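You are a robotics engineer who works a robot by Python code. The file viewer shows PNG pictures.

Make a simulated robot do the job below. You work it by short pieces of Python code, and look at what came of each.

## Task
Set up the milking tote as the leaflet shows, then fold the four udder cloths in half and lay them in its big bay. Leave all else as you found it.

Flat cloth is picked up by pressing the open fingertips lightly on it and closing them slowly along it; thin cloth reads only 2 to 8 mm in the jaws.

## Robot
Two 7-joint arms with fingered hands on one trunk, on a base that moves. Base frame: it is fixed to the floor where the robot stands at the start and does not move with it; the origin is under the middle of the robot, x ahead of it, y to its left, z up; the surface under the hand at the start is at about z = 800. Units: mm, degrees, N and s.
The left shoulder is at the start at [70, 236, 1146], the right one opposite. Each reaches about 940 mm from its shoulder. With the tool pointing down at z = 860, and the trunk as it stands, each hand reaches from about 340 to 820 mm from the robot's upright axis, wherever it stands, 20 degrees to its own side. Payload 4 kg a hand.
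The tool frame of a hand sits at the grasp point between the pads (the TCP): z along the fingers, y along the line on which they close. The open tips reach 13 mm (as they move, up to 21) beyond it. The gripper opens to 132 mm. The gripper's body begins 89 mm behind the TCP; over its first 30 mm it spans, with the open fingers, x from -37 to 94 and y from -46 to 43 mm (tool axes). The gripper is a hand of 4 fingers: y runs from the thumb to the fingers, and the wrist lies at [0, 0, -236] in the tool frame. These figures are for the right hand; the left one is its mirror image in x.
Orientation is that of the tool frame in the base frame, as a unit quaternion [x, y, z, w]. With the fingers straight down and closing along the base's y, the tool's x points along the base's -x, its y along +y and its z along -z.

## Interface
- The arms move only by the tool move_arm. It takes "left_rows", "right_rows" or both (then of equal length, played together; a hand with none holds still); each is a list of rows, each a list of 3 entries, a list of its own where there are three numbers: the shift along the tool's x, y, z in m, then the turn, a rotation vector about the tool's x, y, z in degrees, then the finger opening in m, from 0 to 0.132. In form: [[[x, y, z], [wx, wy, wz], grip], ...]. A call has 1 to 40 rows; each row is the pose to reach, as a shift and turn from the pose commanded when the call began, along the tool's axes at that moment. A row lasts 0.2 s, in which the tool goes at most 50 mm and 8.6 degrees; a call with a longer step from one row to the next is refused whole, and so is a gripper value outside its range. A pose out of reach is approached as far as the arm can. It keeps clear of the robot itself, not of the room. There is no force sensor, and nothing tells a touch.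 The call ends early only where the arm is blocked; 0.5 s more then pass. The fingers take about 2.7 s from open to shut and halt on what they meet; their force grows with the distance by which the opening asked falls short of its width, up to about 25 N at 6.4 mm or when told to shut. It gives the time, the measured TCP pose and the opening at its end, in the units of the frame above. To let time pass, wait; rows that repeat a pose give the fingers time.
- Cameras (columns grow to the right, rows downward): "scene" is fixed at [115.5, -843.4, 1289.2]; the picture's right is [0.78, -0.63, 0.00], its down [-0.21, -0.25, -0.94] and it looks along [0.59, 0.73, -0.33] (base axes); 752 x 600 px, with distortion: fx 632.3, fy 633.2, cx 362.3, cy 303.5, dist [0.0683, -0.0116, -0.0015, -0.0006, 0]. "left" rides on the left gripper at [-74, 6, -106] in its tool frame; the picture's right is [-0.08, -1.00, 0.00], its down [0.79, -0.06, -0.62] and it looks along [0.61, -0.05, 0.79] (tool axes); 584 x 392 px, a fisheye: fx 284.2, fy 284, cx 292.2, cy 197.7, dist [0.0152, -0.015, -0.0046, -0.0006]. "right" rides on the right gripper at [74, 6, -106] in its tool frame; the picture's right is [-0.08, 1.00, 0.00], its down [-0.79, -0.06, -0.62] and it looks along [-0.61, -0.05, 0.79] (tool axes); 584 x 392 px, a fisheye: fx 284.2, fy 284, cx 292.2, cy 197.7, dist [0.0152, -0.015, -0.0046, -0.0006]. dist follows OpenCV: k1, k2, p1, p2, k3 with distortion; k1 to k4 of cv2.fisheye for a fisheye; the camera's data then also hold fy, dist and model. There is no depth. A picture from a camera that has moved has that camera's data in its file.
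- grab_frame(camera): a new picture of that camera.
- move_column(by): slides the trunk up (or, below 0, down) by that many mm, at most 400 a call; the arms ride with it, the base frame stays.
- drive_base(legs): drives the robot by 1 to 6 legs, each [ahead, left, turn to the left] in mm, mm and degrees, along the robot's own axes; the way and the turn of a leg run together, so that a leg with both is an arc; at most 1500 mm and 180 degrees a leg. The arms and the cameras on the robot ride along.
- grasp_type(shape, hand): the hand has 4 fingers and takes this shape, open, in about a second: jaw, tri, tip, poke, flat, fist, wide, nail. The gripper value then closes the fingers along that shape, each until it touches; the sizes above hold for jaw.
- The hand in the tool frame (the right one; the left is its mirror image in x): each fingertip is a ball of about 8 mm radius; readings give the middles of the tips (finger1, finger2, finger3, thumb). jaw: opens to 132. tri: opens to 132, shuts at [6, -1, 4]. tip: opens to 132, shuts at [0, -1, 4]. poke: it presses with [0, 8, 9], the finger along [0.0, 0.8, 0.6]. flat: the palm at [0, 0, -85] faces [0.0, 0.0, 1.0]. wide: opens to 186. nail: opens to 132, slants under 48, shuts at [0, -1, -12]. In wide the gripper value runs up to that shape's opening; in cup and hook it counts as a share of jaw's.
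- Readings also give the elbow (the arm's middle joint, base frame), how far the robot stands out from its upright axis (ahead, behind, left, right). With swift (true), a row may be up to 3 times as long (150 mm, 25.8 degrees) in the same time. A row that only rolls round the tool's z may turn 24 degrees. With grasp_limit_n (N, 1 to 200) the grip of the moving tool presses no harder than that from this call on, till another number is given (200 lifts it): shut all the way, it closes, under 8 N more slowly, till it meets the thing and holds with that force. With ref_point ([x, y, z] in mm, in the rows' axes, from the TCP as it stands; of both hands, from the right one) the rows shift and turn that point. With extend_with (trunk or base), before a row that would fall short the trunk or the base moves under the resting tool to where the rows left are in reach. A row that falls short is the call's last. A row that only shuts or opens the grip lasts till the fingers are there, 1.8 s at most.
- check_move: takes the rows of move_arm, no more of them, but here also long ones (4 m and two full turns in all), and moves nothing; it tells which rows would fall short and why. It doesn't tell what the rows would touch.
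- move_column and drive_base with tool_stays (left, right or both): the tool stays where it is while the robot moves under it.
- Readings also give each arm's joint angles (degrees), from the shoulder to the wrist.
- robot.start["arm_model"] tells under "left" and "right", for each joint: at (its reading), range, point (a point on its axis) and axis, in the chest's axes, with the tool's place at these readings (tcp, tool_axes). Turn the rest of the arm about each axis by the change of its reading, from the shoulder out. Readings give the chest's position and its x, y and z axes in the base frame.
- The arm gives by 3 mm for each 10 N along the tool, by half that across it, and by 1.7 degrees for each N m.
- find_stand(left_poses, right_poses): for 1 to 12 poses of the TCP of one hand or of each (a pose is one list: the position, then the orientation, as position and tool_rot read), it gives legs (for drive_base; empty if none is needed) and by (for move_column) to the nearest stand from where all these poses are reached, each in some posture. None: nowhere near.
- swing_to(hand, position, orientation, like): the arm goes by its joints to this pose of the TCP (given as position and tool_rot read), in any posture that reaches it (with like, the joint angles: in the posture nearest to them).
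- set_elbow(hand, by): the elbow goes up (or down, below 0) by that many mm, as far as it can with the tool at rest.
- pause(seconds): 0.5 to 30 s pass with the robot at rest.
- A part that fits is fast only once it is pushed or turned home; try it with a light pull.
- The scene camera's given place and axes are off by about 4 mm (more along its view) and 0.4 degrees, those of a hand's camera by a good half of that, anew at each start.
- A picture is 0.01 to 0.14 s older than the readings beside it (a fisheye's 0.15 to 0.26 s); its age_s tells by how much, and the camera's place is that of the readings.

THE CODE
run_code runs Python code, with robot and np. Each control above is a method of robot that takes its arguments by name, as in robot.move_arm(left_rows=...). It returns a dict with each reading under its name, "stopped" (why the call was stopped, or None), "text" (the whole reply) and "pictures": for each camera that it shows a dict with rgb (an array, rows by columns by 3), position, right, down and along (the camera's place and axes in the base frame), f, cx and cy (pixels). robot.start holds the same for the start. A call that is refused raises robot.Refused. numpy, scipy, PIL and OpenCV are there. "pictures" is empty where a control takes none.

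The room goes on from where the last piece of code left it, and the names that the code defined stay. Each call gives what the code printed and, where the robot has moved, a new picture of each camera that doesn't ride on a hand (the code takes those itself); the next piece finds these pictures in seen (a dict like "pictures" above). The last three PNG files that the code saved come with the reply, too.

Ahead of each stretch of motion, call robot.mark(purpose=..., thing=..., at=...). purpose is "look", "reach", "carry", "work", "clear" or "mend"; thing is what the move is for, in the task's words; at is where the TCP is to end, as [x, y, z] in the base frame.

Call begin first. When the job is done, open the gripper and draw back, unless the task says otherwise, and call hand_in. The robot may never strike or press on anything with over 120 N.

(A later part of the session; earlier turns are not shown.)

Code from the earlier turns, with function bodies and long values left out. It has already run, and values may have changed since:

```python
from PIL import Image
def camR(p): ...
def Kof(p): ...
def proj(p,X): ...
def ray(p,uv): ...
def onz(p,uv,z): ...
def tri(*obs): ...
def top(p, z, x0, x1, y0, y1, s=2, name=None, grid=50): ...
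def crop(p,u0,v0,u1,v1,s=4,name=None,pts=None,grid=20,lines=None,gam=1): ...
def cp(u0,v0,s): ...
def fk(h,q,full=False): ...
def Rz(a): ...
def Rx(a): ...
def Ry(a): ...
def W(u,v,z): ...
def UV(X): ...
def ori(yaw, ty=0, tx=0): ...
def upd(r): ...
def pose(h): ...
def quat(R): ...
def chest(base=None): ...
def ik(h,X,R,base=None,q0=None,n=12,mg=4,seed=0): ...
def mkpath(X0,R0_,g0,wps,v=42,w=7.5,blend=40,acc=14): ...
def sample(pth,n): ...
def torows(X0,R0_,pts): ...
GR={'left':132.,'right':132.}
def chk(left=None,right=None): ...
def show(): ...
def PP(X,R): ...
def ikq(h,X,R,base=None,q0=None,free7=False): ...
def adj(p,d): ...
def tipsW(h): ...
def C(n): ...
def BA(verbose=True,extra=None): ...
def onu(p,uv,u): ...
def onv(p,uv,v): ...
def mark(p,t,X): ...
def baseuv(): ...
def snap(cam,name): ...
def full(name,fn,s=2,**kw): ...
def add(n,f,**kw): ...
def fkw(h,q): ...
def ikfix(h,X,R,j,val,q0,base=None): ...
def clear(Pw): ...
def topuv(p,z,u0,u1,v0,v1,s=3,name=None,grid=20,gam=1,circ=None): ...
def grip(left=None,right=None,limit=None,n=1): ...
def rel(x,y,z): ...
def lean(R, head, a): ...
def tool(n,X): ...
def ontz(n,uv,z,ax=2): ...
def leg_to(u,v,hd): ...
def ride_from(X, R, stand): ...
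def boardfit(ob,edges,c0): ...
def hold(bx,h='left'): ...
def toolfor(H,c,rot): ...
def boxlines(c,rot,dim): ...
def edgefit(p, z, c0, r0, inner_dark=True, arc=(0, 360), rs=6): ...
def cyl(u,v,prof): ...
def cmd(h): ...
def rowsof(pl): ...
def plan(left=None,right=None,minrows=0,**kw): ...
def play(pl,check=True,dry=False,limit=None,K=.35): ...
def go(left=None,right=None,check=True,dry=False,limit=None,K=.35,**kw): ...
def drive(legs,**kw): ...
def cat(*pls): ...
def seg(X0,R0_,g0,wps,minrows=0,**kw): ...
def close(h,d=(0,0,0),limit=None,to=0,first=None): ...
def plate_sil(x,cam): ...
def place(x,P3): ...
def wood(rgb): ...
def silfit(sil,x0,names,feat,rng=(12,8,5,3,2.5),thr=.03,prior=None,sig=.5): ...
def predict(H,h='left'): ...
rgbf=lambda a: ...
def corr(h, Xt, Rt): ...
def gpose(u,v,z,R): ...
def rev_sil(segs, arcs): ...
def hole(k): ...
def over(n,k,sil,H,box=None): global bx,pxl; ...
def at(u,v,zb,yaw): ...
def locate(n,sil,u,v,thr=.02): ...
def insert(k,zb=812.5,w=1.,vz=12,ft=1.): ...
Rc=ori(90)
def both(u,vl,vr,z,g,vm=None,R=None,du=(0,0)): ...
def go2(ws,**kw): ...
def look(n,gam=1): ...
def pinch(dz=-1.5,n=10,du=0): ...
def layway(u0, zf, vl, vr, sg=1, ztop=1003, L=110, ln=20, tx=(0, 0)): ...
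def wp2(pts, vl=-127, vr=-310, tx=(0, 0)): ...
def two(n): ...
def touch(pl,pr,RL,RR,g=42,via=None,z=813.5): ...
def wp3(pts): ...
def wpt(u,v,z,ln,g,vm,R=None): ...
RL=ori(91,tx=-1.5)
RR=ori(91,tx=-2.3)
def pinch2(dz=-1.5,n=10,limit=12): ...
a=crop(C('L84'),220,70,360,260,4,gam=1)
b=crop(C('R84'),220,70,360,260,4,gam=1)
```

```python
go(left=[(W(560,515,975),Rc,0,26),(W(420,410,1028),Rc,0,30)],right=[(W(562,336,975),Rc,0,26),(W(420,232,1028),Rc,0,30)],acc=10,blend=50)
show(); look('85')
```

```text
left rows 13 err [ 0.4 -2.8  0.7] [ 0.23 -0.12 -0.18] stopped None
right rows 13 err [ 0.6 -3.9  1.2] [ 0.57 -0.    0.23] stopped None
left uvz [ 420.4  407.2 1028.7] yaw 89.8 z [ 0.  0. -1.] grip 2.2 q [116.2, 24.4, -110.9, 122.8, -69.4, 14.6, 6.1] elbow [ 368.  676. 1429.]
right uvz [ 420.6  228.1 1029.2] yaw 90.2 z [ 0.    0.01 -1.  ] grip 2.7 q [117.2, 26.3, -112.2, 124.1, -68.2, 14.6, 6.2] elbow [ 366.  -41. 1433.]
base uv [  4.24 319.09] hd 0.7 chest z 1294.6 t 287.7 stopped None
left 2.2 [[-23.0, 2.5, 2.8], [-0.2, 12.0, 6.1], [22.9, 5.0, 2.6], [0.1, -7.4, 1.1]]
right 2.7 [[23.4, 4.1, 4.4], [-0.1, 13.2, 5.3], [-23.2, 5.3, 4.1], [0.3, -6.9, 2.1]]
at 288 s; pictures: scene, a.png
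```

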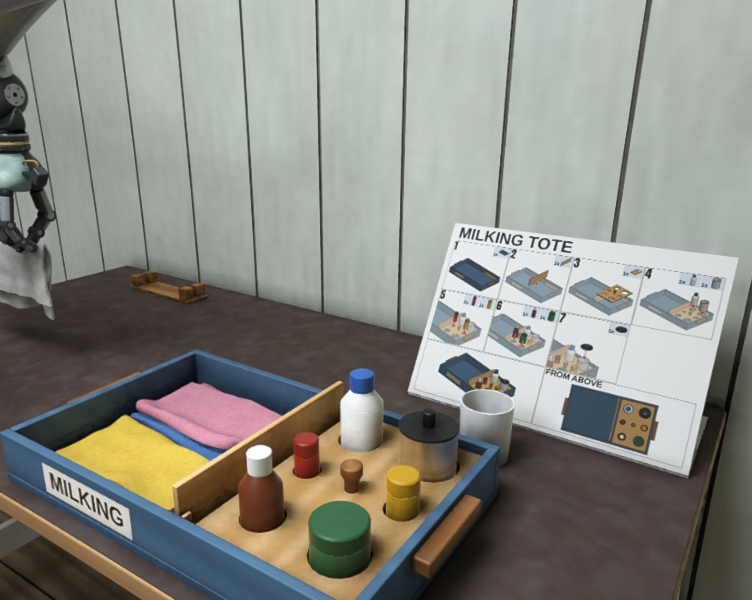

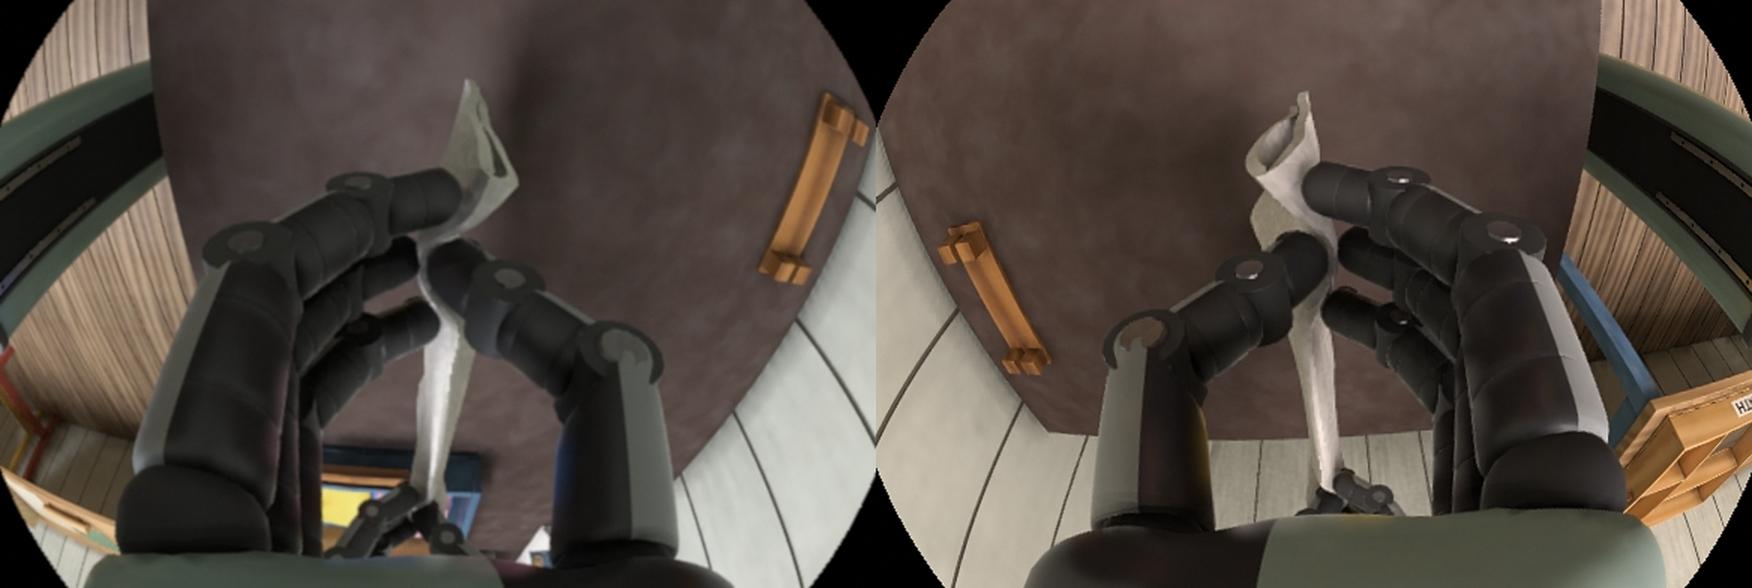

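```python
crop(C('S85'),0,220,110,340,8,'a.png')
a=crop(C('L85'),280,40,370,160,7); b=crop(C('R85'),230,40,320,160,7)
Image.fromarray(np.hstack([a,b])).save('b.png')
X,e=tri((C('S85'),(53.5,320)),(C('R85'),(277.5,72))); print(UV(X).round(1),e)
```

```text
[433.6 213.7 887.4] [0.6, 0.6]
at 288 s; pictures: a.png, b.png
```

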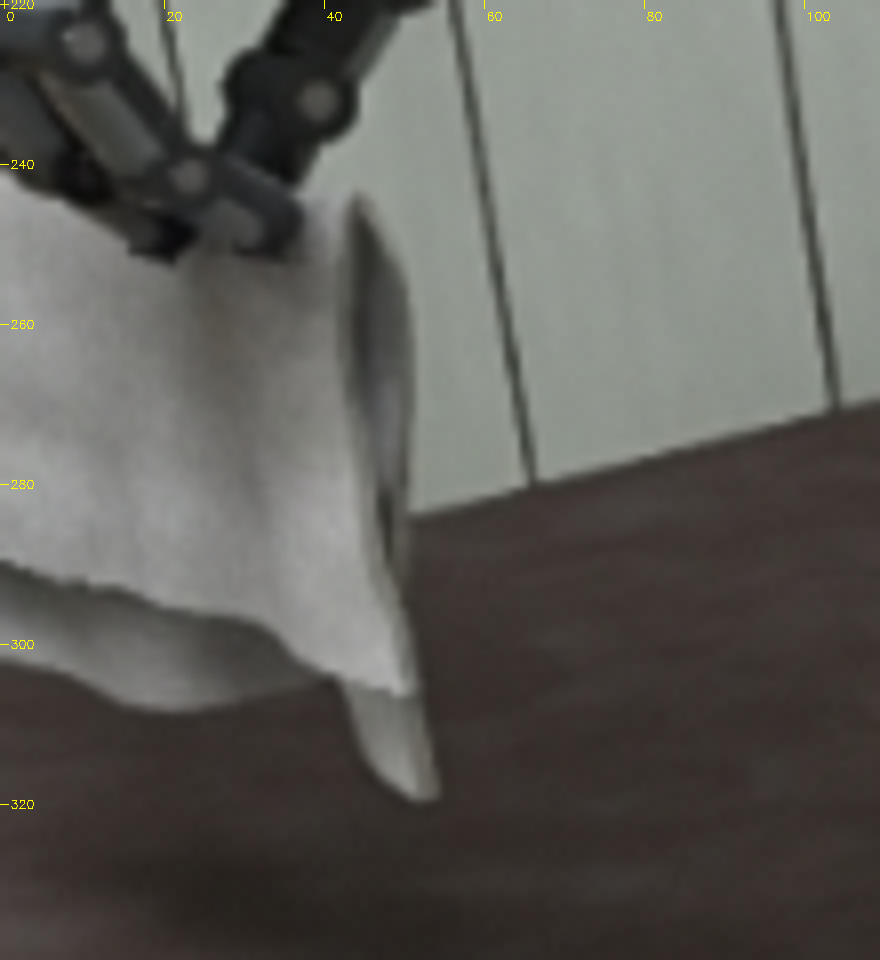

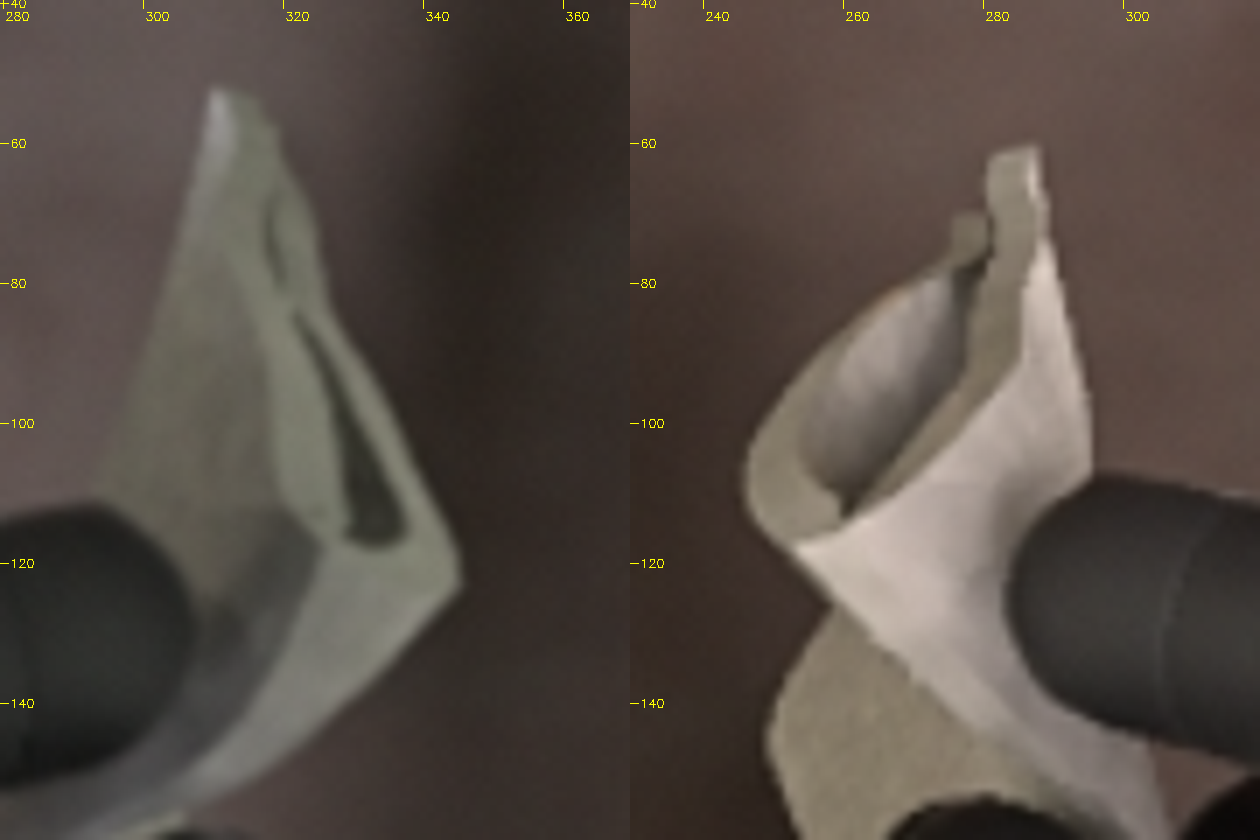

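```python
mark('carry','white udder cloth to the big bay',W(330,-212,852))
drive([leg_to(-135,-170,0.5)]); show(); look('86')
crop(C('S86'),20,280,220,480,5,'b.png')
a=crop(C('L86'),280,40,370,160,7); b=crop(C('R86'),230,40,320,160,7)
Image.fromarray(np.hstack([a,b])).save('c.png')
```

```text
left uvz [ 279.4  -79.4 1028.3] yaw 89.8 z [ 0.  0. -1.] grip 2.2 q [116.2, 24.4, -110.9, 122.8, -69.4, 14.7, 6.0] elbow [ 230.  187. 1430.]
right uvz [ 280.7 -256.3 1029.3] yaw 90.3 z [-0.    0.01 -1.  ] grip 2.7 q [117.2, 26.2, -112.1, 124.1, -68.2, 14.7, 6.2] elbow [ 228. -527. 1435.]
base uv [-138.82 -169.19] hd 0.5 chest z 1295.2 t 291.0 stopped None
left 2.2 [[-23.0, 2.5, 2.8], [-0.2, 12.0, 6.1], [22.9, 5.0, 2.6], [0.1, -7.4, 1.1]]
right 2.7 [[23.4, 4.1, 4.4], [-0.1, 13.2, 5.3], [-23.2, 5.3, 4.1], [0.3, -6.9, 2.1]]
at 291 s; pictures: scene, a.png, b.png, c.png
```

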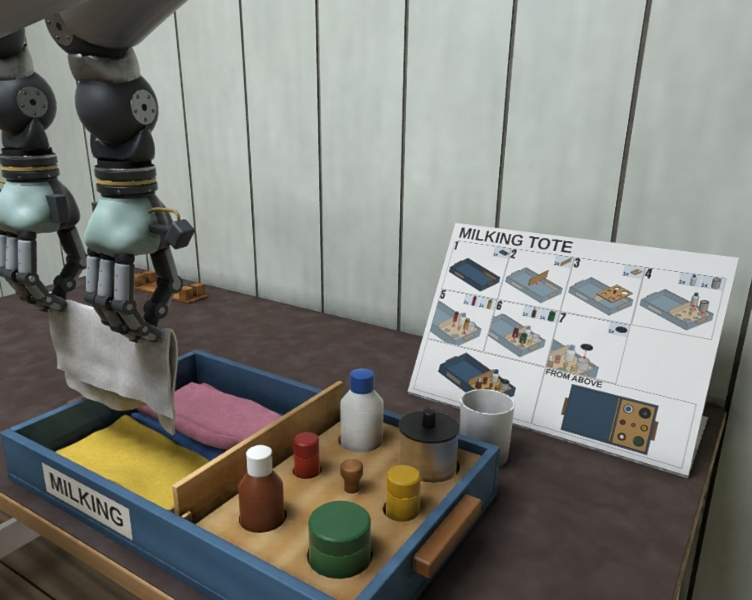

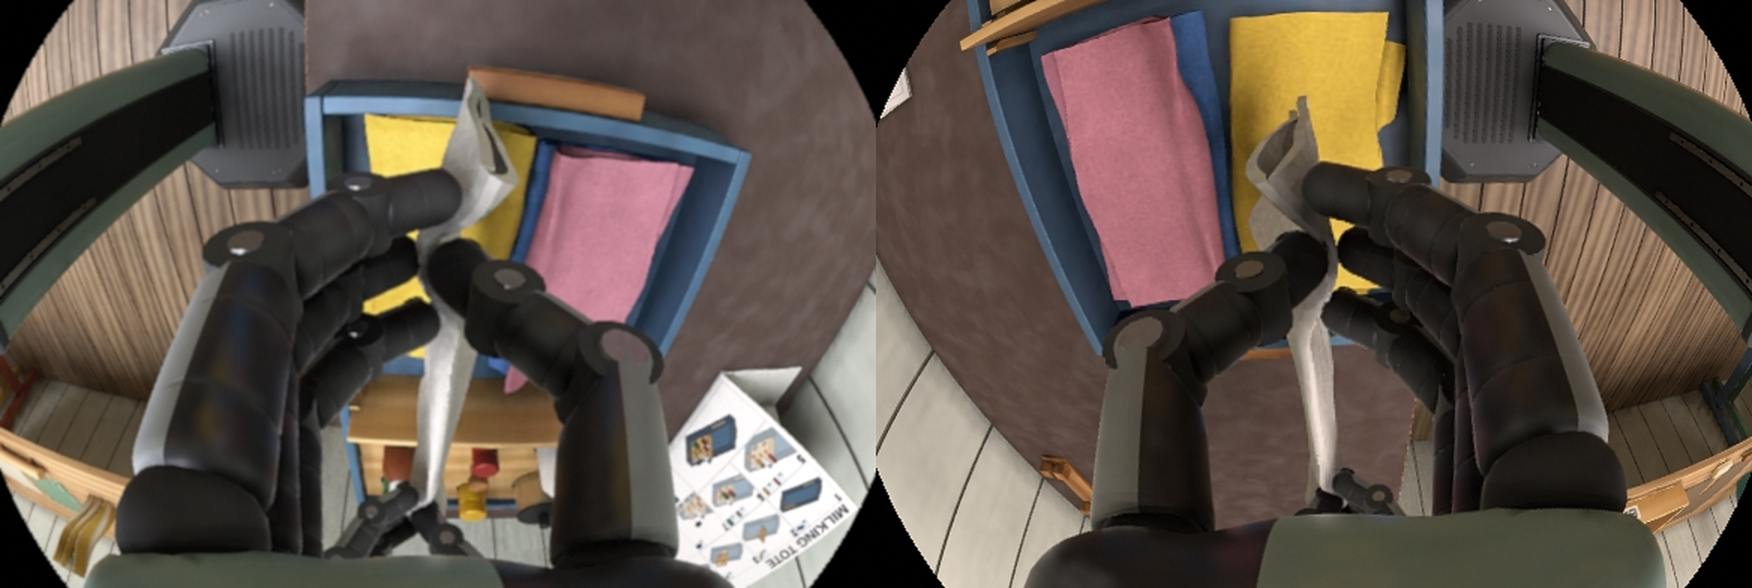

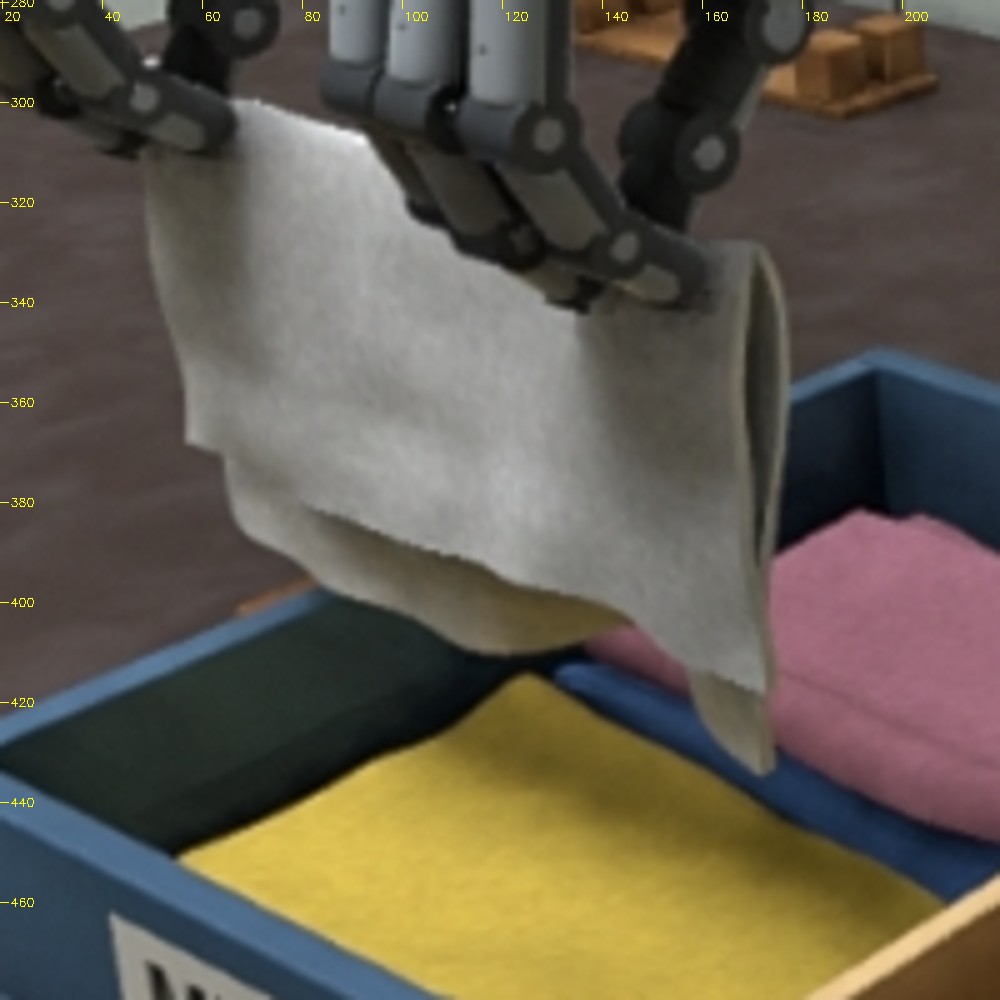

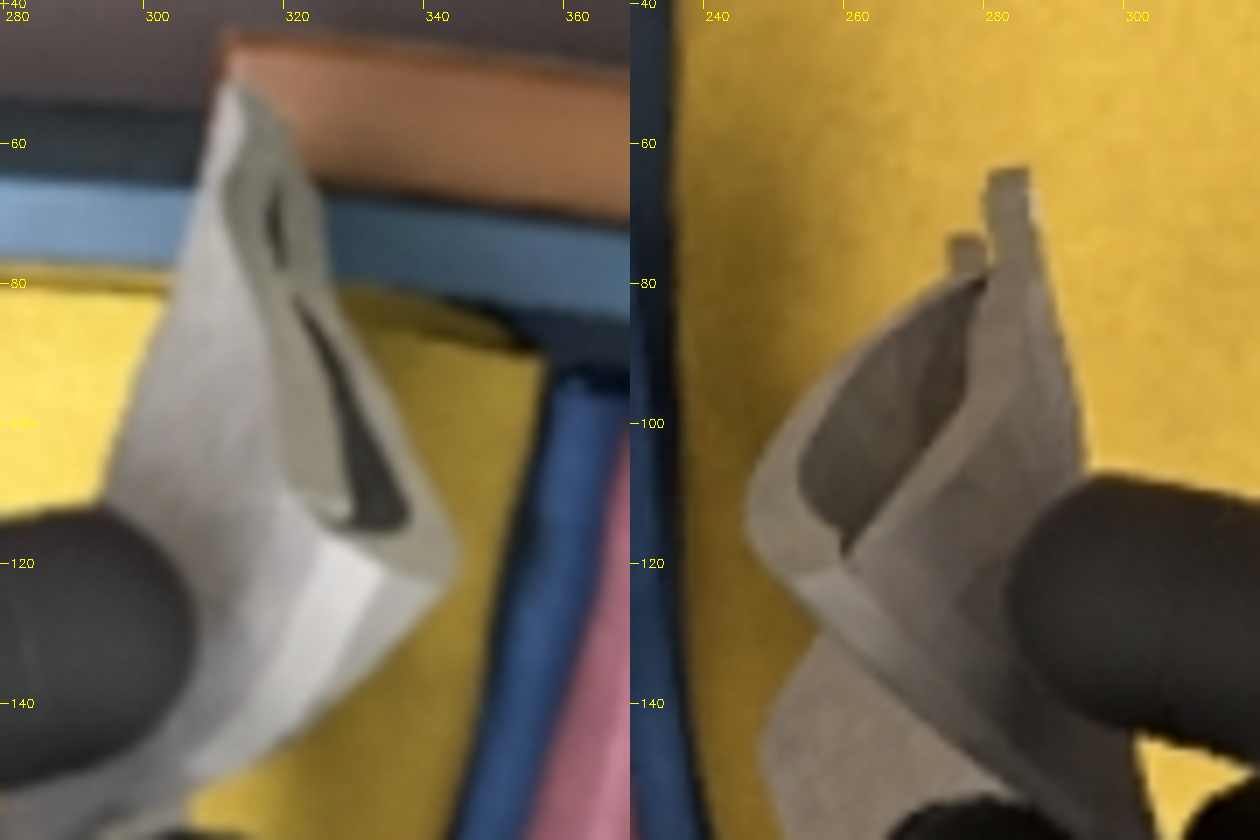

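```python
S=C('S86');Rr=C('R86');L=C('L86')
for nm,c,a,b in [('R near',Rr,(172,418.5),(283.5,64)),('R far',Rr,(172,434),(277.5,73.5)),('L near',L,(57.5,368),(313,52)),('L far',L,(68,385),(318,58))]:
    X,e=tri((S,a),(c,b)); print(nm,UV(X).round(1),e)
for z in (884,890): print(z,[UV(onz(S,p,z)).round()[:2] for p in [(68,385),(85,397),(100,402),(120,410),(140,405),(172,434)]])
for z in (910,916): print(z,[UV(onz(S,p,z)).round()[:2] for p in [(57.5,368),(82,381),(110,391),(140,400),(172,418.5)]])
a=topuv(L,818,190,520,-370,-60,2.5,gam=.8); b=topuv(Rr,818,190,520,-370,-60,2.5,gam=.8)
Image.fromarray(np.hstack([a,b])).save('a.png')
```

```text
R near [ 286.  -283.4  916.6] [1.0, 1.0]
R far [ 293.8 -269.5  887.5] [0.5, 0.5]
L near [292.5 -40.1 915.1] [0.5, 0.5]
L far [299.  -48.6 889.1] [0.9, 0.9]
884 [array([304., -38.]), array([295., -91.]), array([ 298., -120.]), array([ 299., -160.]), array([ 322., -170.]), array([ 297., -264.])]
890 [array([297., -50.]), array([ 289., -102.]), array([ 292., -130.]), array([ 293., -171.]), array([ 316., -180.]), array([ 291., -273.])]
910 [array([298., -29.]), array([293., -94.]), array([ 295., -150.]), array([ 301., -202.]), array([ 293., -273.])]
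916 [array([291., -42.]), array([ 286., -106.]), array([ 289., -161.]), array([ 294., -212.]), array([ 286., -282.])]
at 291 s; pictures: a.png
```

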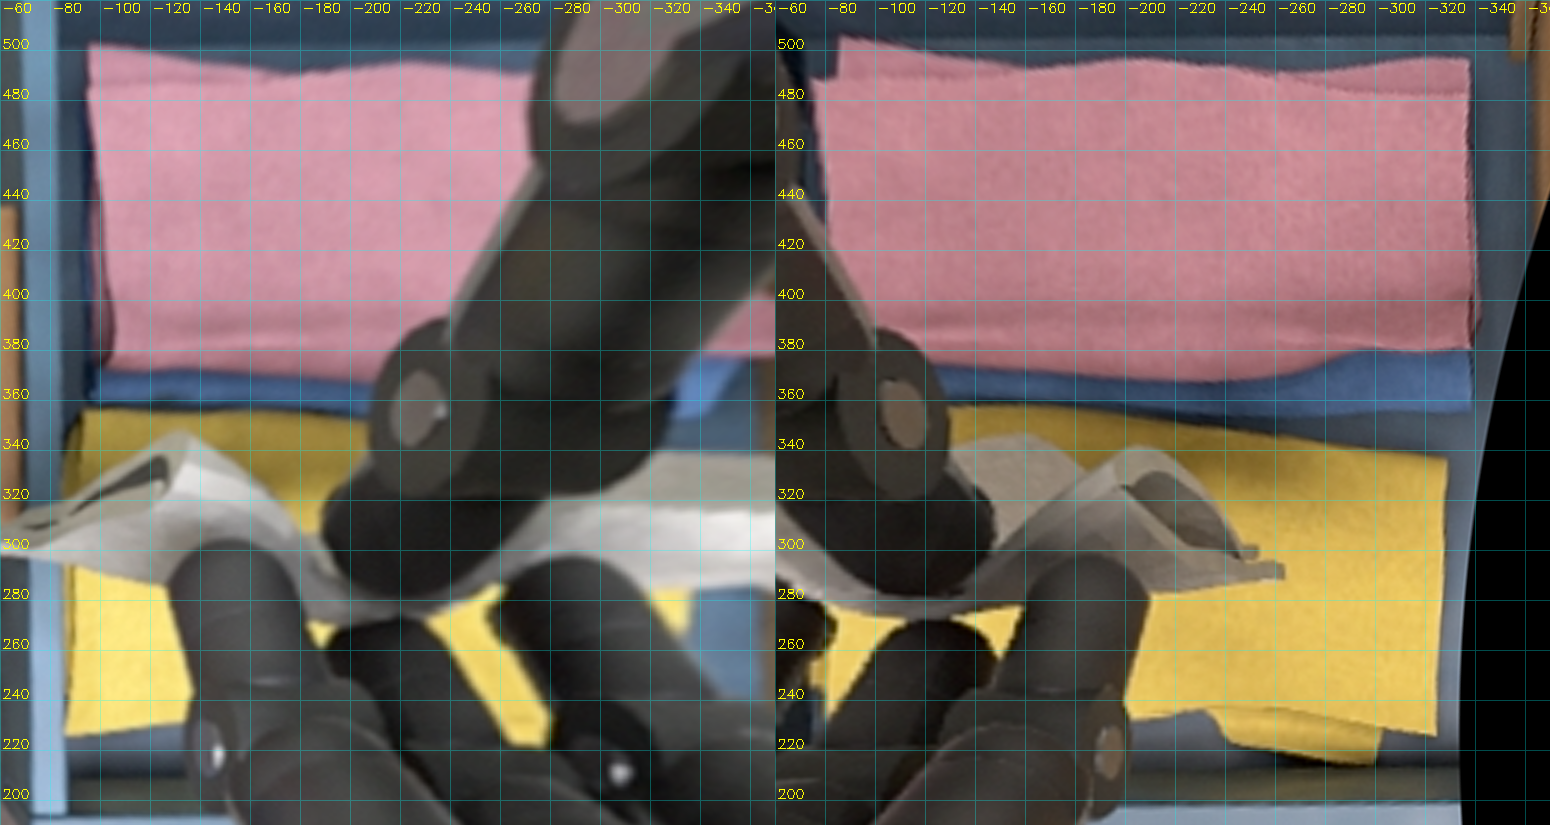

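```python
w=wp2([(254,1026,8,0,26),(243,980,19,0,18),(213,966,22,0,14),(237,947,22,0,12)],vl=-128,vr=-309)
go(left=w['left'],right=w['right'],blend=14,acc=10)
look('87',gam=.9)
crop(C('S87'),20,300,260,540,4,'b.png',gam=.9)
a=crop(C('L87'),270,30,420,180,5,gam=.9); b=crop(C('R87'),180,30,330,180,5,gam=.9)
Image.fromarray(np.hstack([a,b])).save('c.png')
```

```text
left rows 13 err [-1.3 -3.4  0.3] [-0.29 -0.04 -0.14] stopped None
right rows 13 err [-1.1 -0.6  0.3] [ 0.02 -0.01  0.12] stopped None
left 2.0 [[-23.0, 2.5, 2.8], [-0.2, 12.0, 6.1], [22.9, 5.0, 2.6], [-0.4, -5.6, 1.2]]
right 3.0 [[23.4, 4.1, 4.4], [-0.1, 13.2, 5.3], [-23.2, 5.3, 4.1], [-0.3, -5.7, 1.1]]
at 295 s; pictures: scene, a.png, b.png, c.png
```

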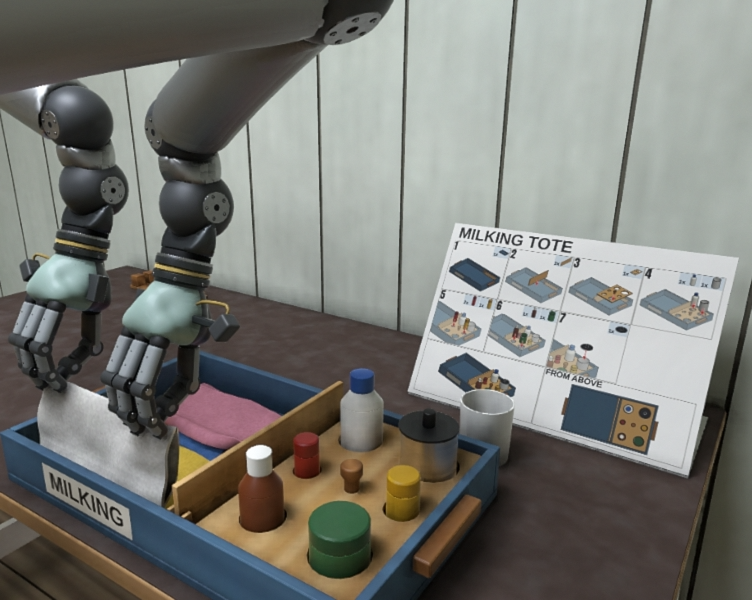

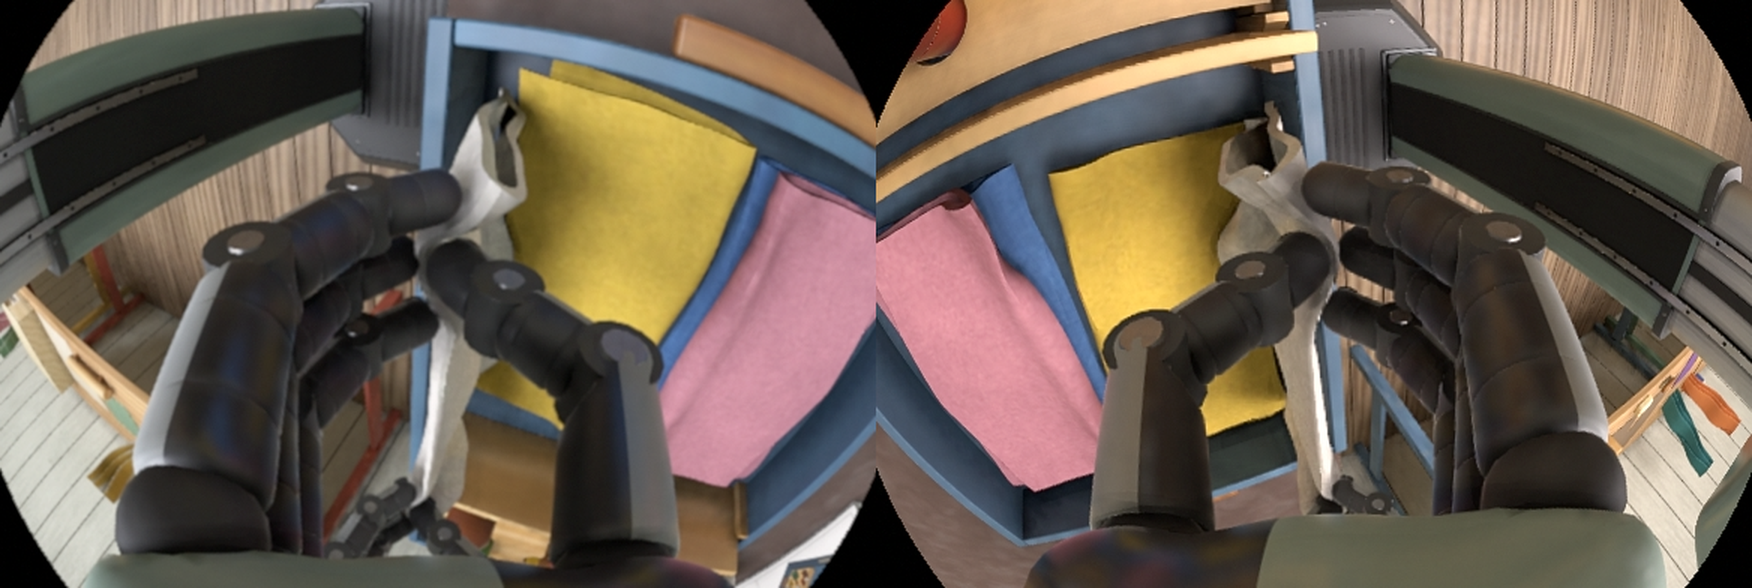

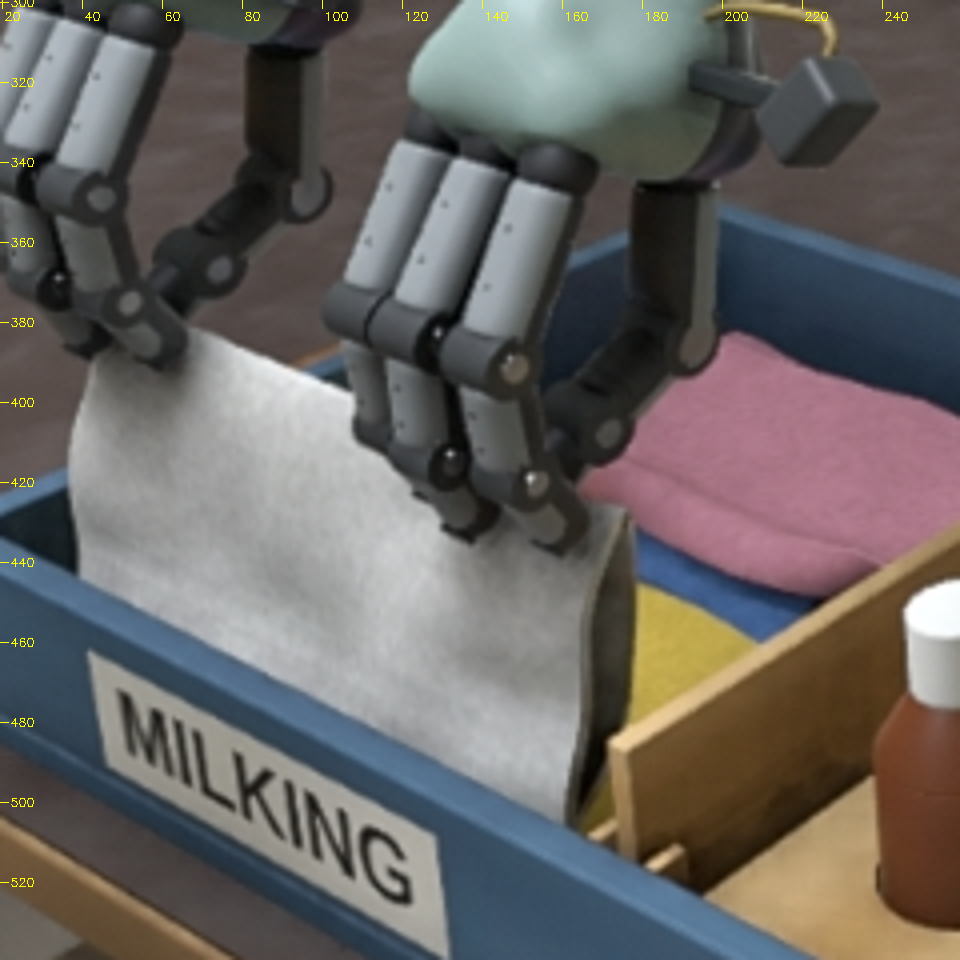

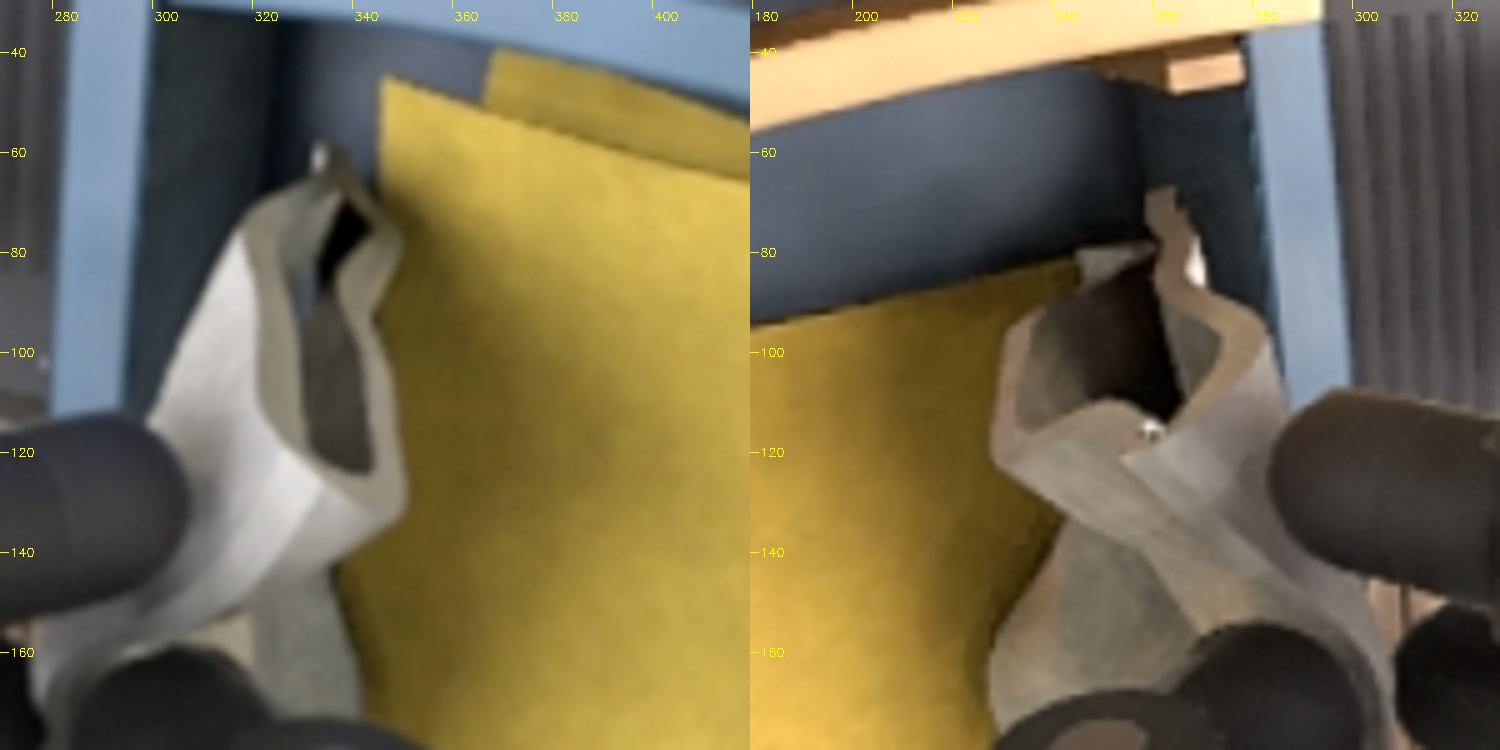

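```python
w=wp2([(243,930,22,0,12),(261,908,22,0,16),(293,876,21,0,16),(316,855,20,0,12)],vl=-128,vr=-309)
go(left=w['left'],right=w['right'],blend=14)
look('88',gam=.9)
a=topuv(C('L88'),824,190,390,-220,-70,4,gam=.9); b=topuv(C('R88'),824,190,390,-370,-220,4,gam=.9)
Image.fromarray(np.hstack([a,b])).save('b.png')
crop(C('S88'),20,340,280,540,4,'c.png',gam=.9)
```

```text
left rows 10 err [ 1.  -1.6  0.4] [ 0.08  0.33 -0.01] stopped None
right rows 10 err [-1.4 -0.8 -0.6] [0.23 0.39 0.29] stopped None
left 2.0 [[-23.0, 2.5, 2.8], [-0.2, 12.0, 6.1], [23.2, 5.2, 3.7], [-0.4, -5.6, 1.2]]
right 3.0 [[23.4, 4.1, 4.4], [-0.1, 13.2, 5.3], [-23.2, 5.3, 4.1], [-0.3, -5.7, 1.1]]
at 298 s; pictures: scene, a.png, b.png, c.png
```

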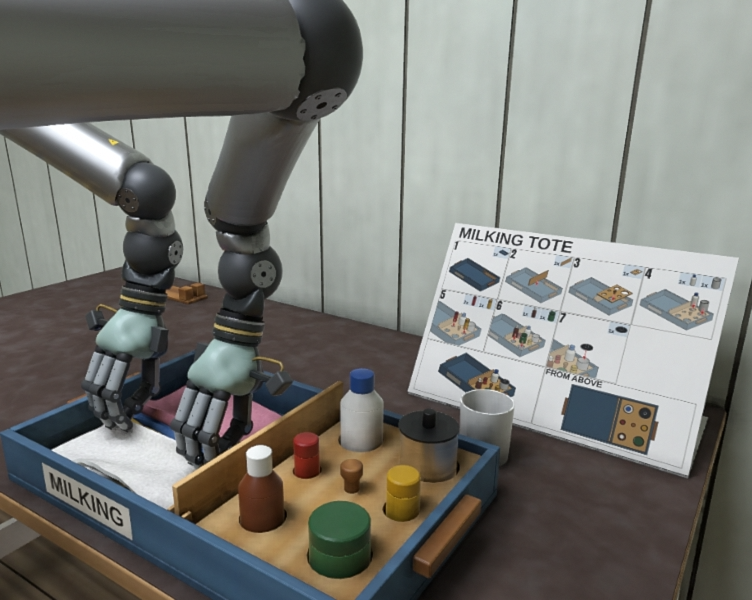

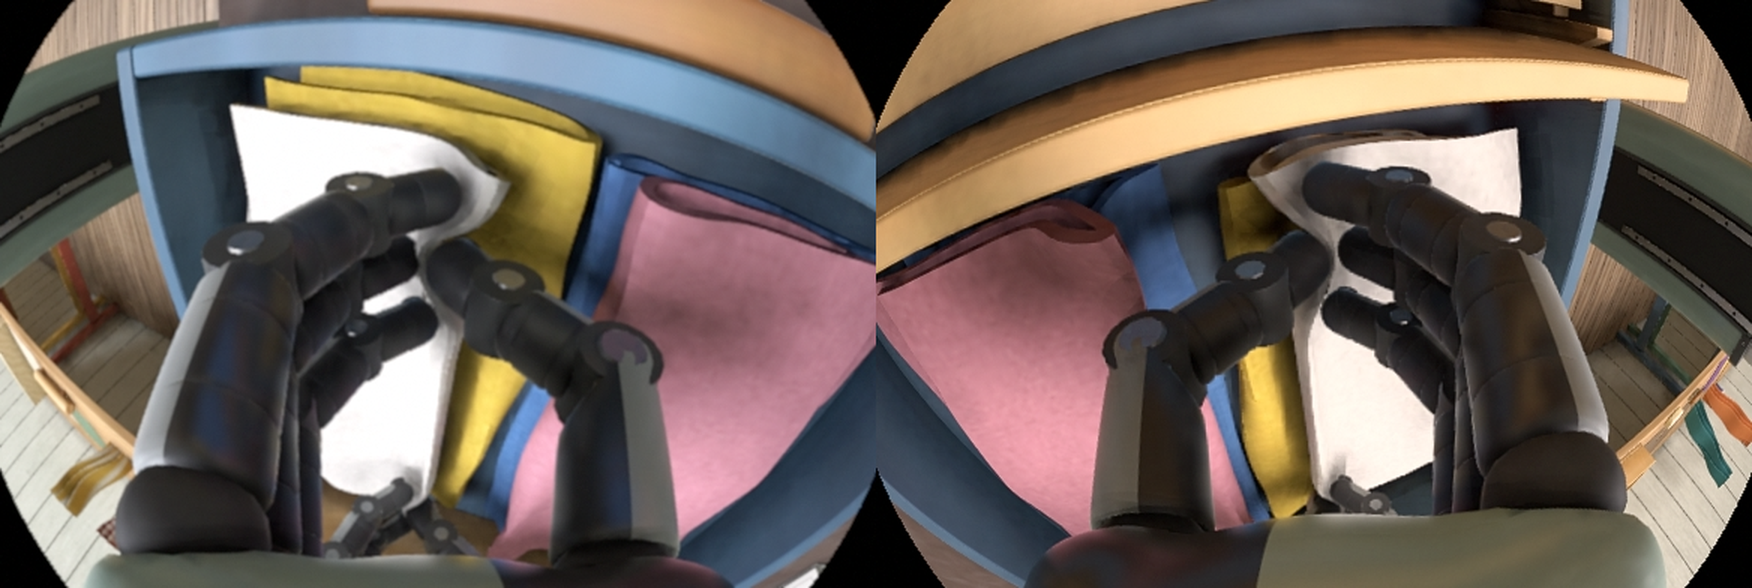

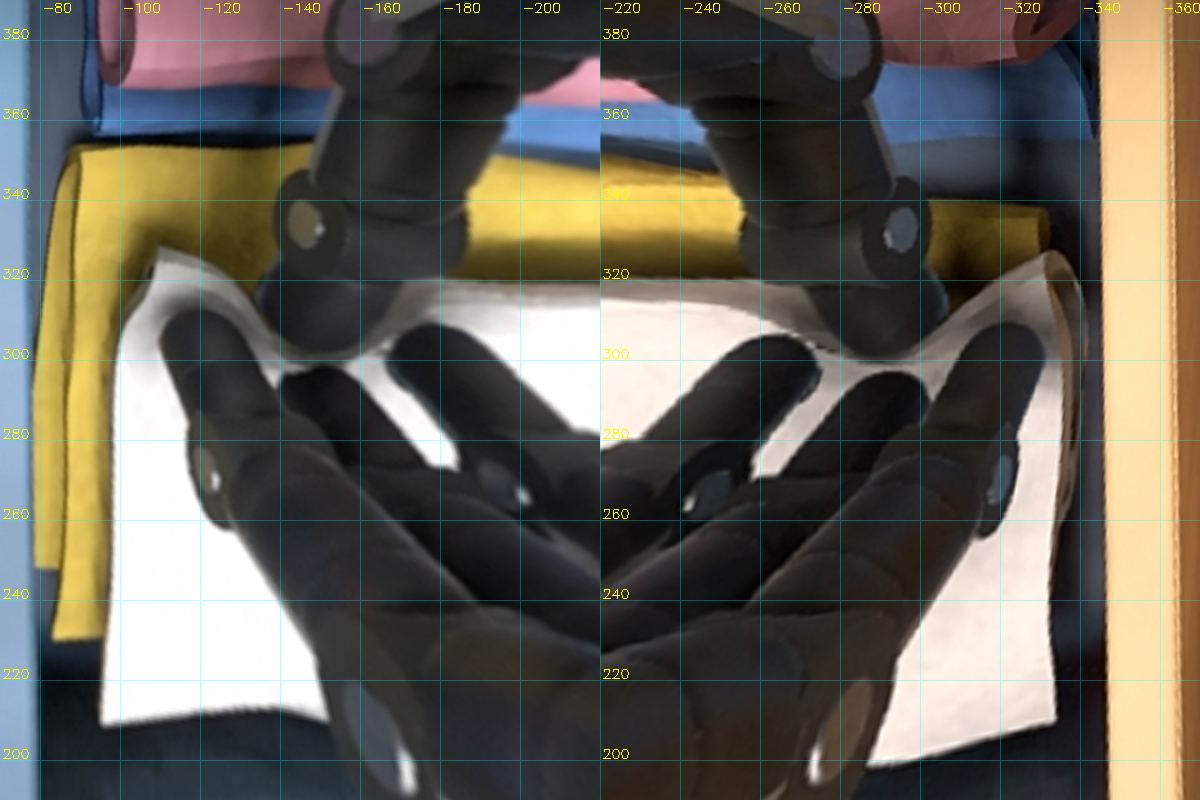

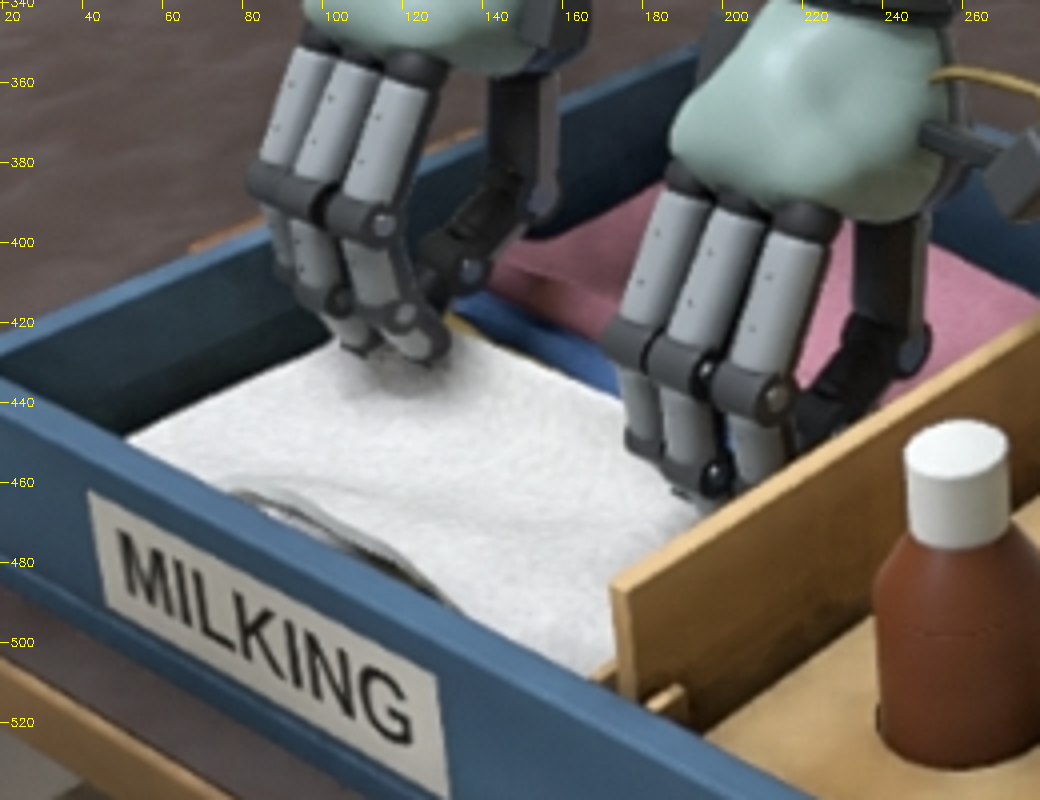

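```python
crop(C('S88'),40,420,190,520,8,'a.png',gam=1.5)
a=crop(C('L88'),140,50,350,160,5,gam=1.2); b=crop(C('R88'),230,60,440,170,5,gam=1.2)
Image.fromarray(np.vstack([a,b])).save('b.png')
a=crop(C('L88'),190,260,330,360,6,gam=1.5); b=crop(C('R88'),270,250,410,350,6,gam=1.5)
Image.fromarray(np.vstack([a,b])).save('c.png')
S=C('S88');L=C('L88');Rr=C('R88')
X,e=tri((S,(51,449.5)),(L,(153,69.5))); print(UV(X).round(1),e)
def onu(p,px,u):
    o=UV(p['position']); d=UV(ray(p,px)[0]); return o+d*(u-o[0])/d[0]
print([onu(S,p,212).round() for p in [(80,462),(92,464),(105,471),(120,480),(134,492)]])
print([onu(Rr,p,211).round() for p in [(428,86),(430,140)]],[onu(L,p,211).round() for p in [(153,69.5),(164,145)]])
```

```text
[232.4 -94.1 839. ] [6.4, 6.4]
[array([ 212., -206.,  870.]), array([ 212., -230.,  876.]), array([ 212., -254.,  876.]), array([ 212., -281.,  874.]), array([ 212., -304.,  868.])]
[array([ 211., -334.,  827.]), array([ 211., -299.,  836.])] [array([211., -95., 826.]), array([ 211., -149.,  825.])]
at 298 s; pictures: a.png, b.png, c.png
```

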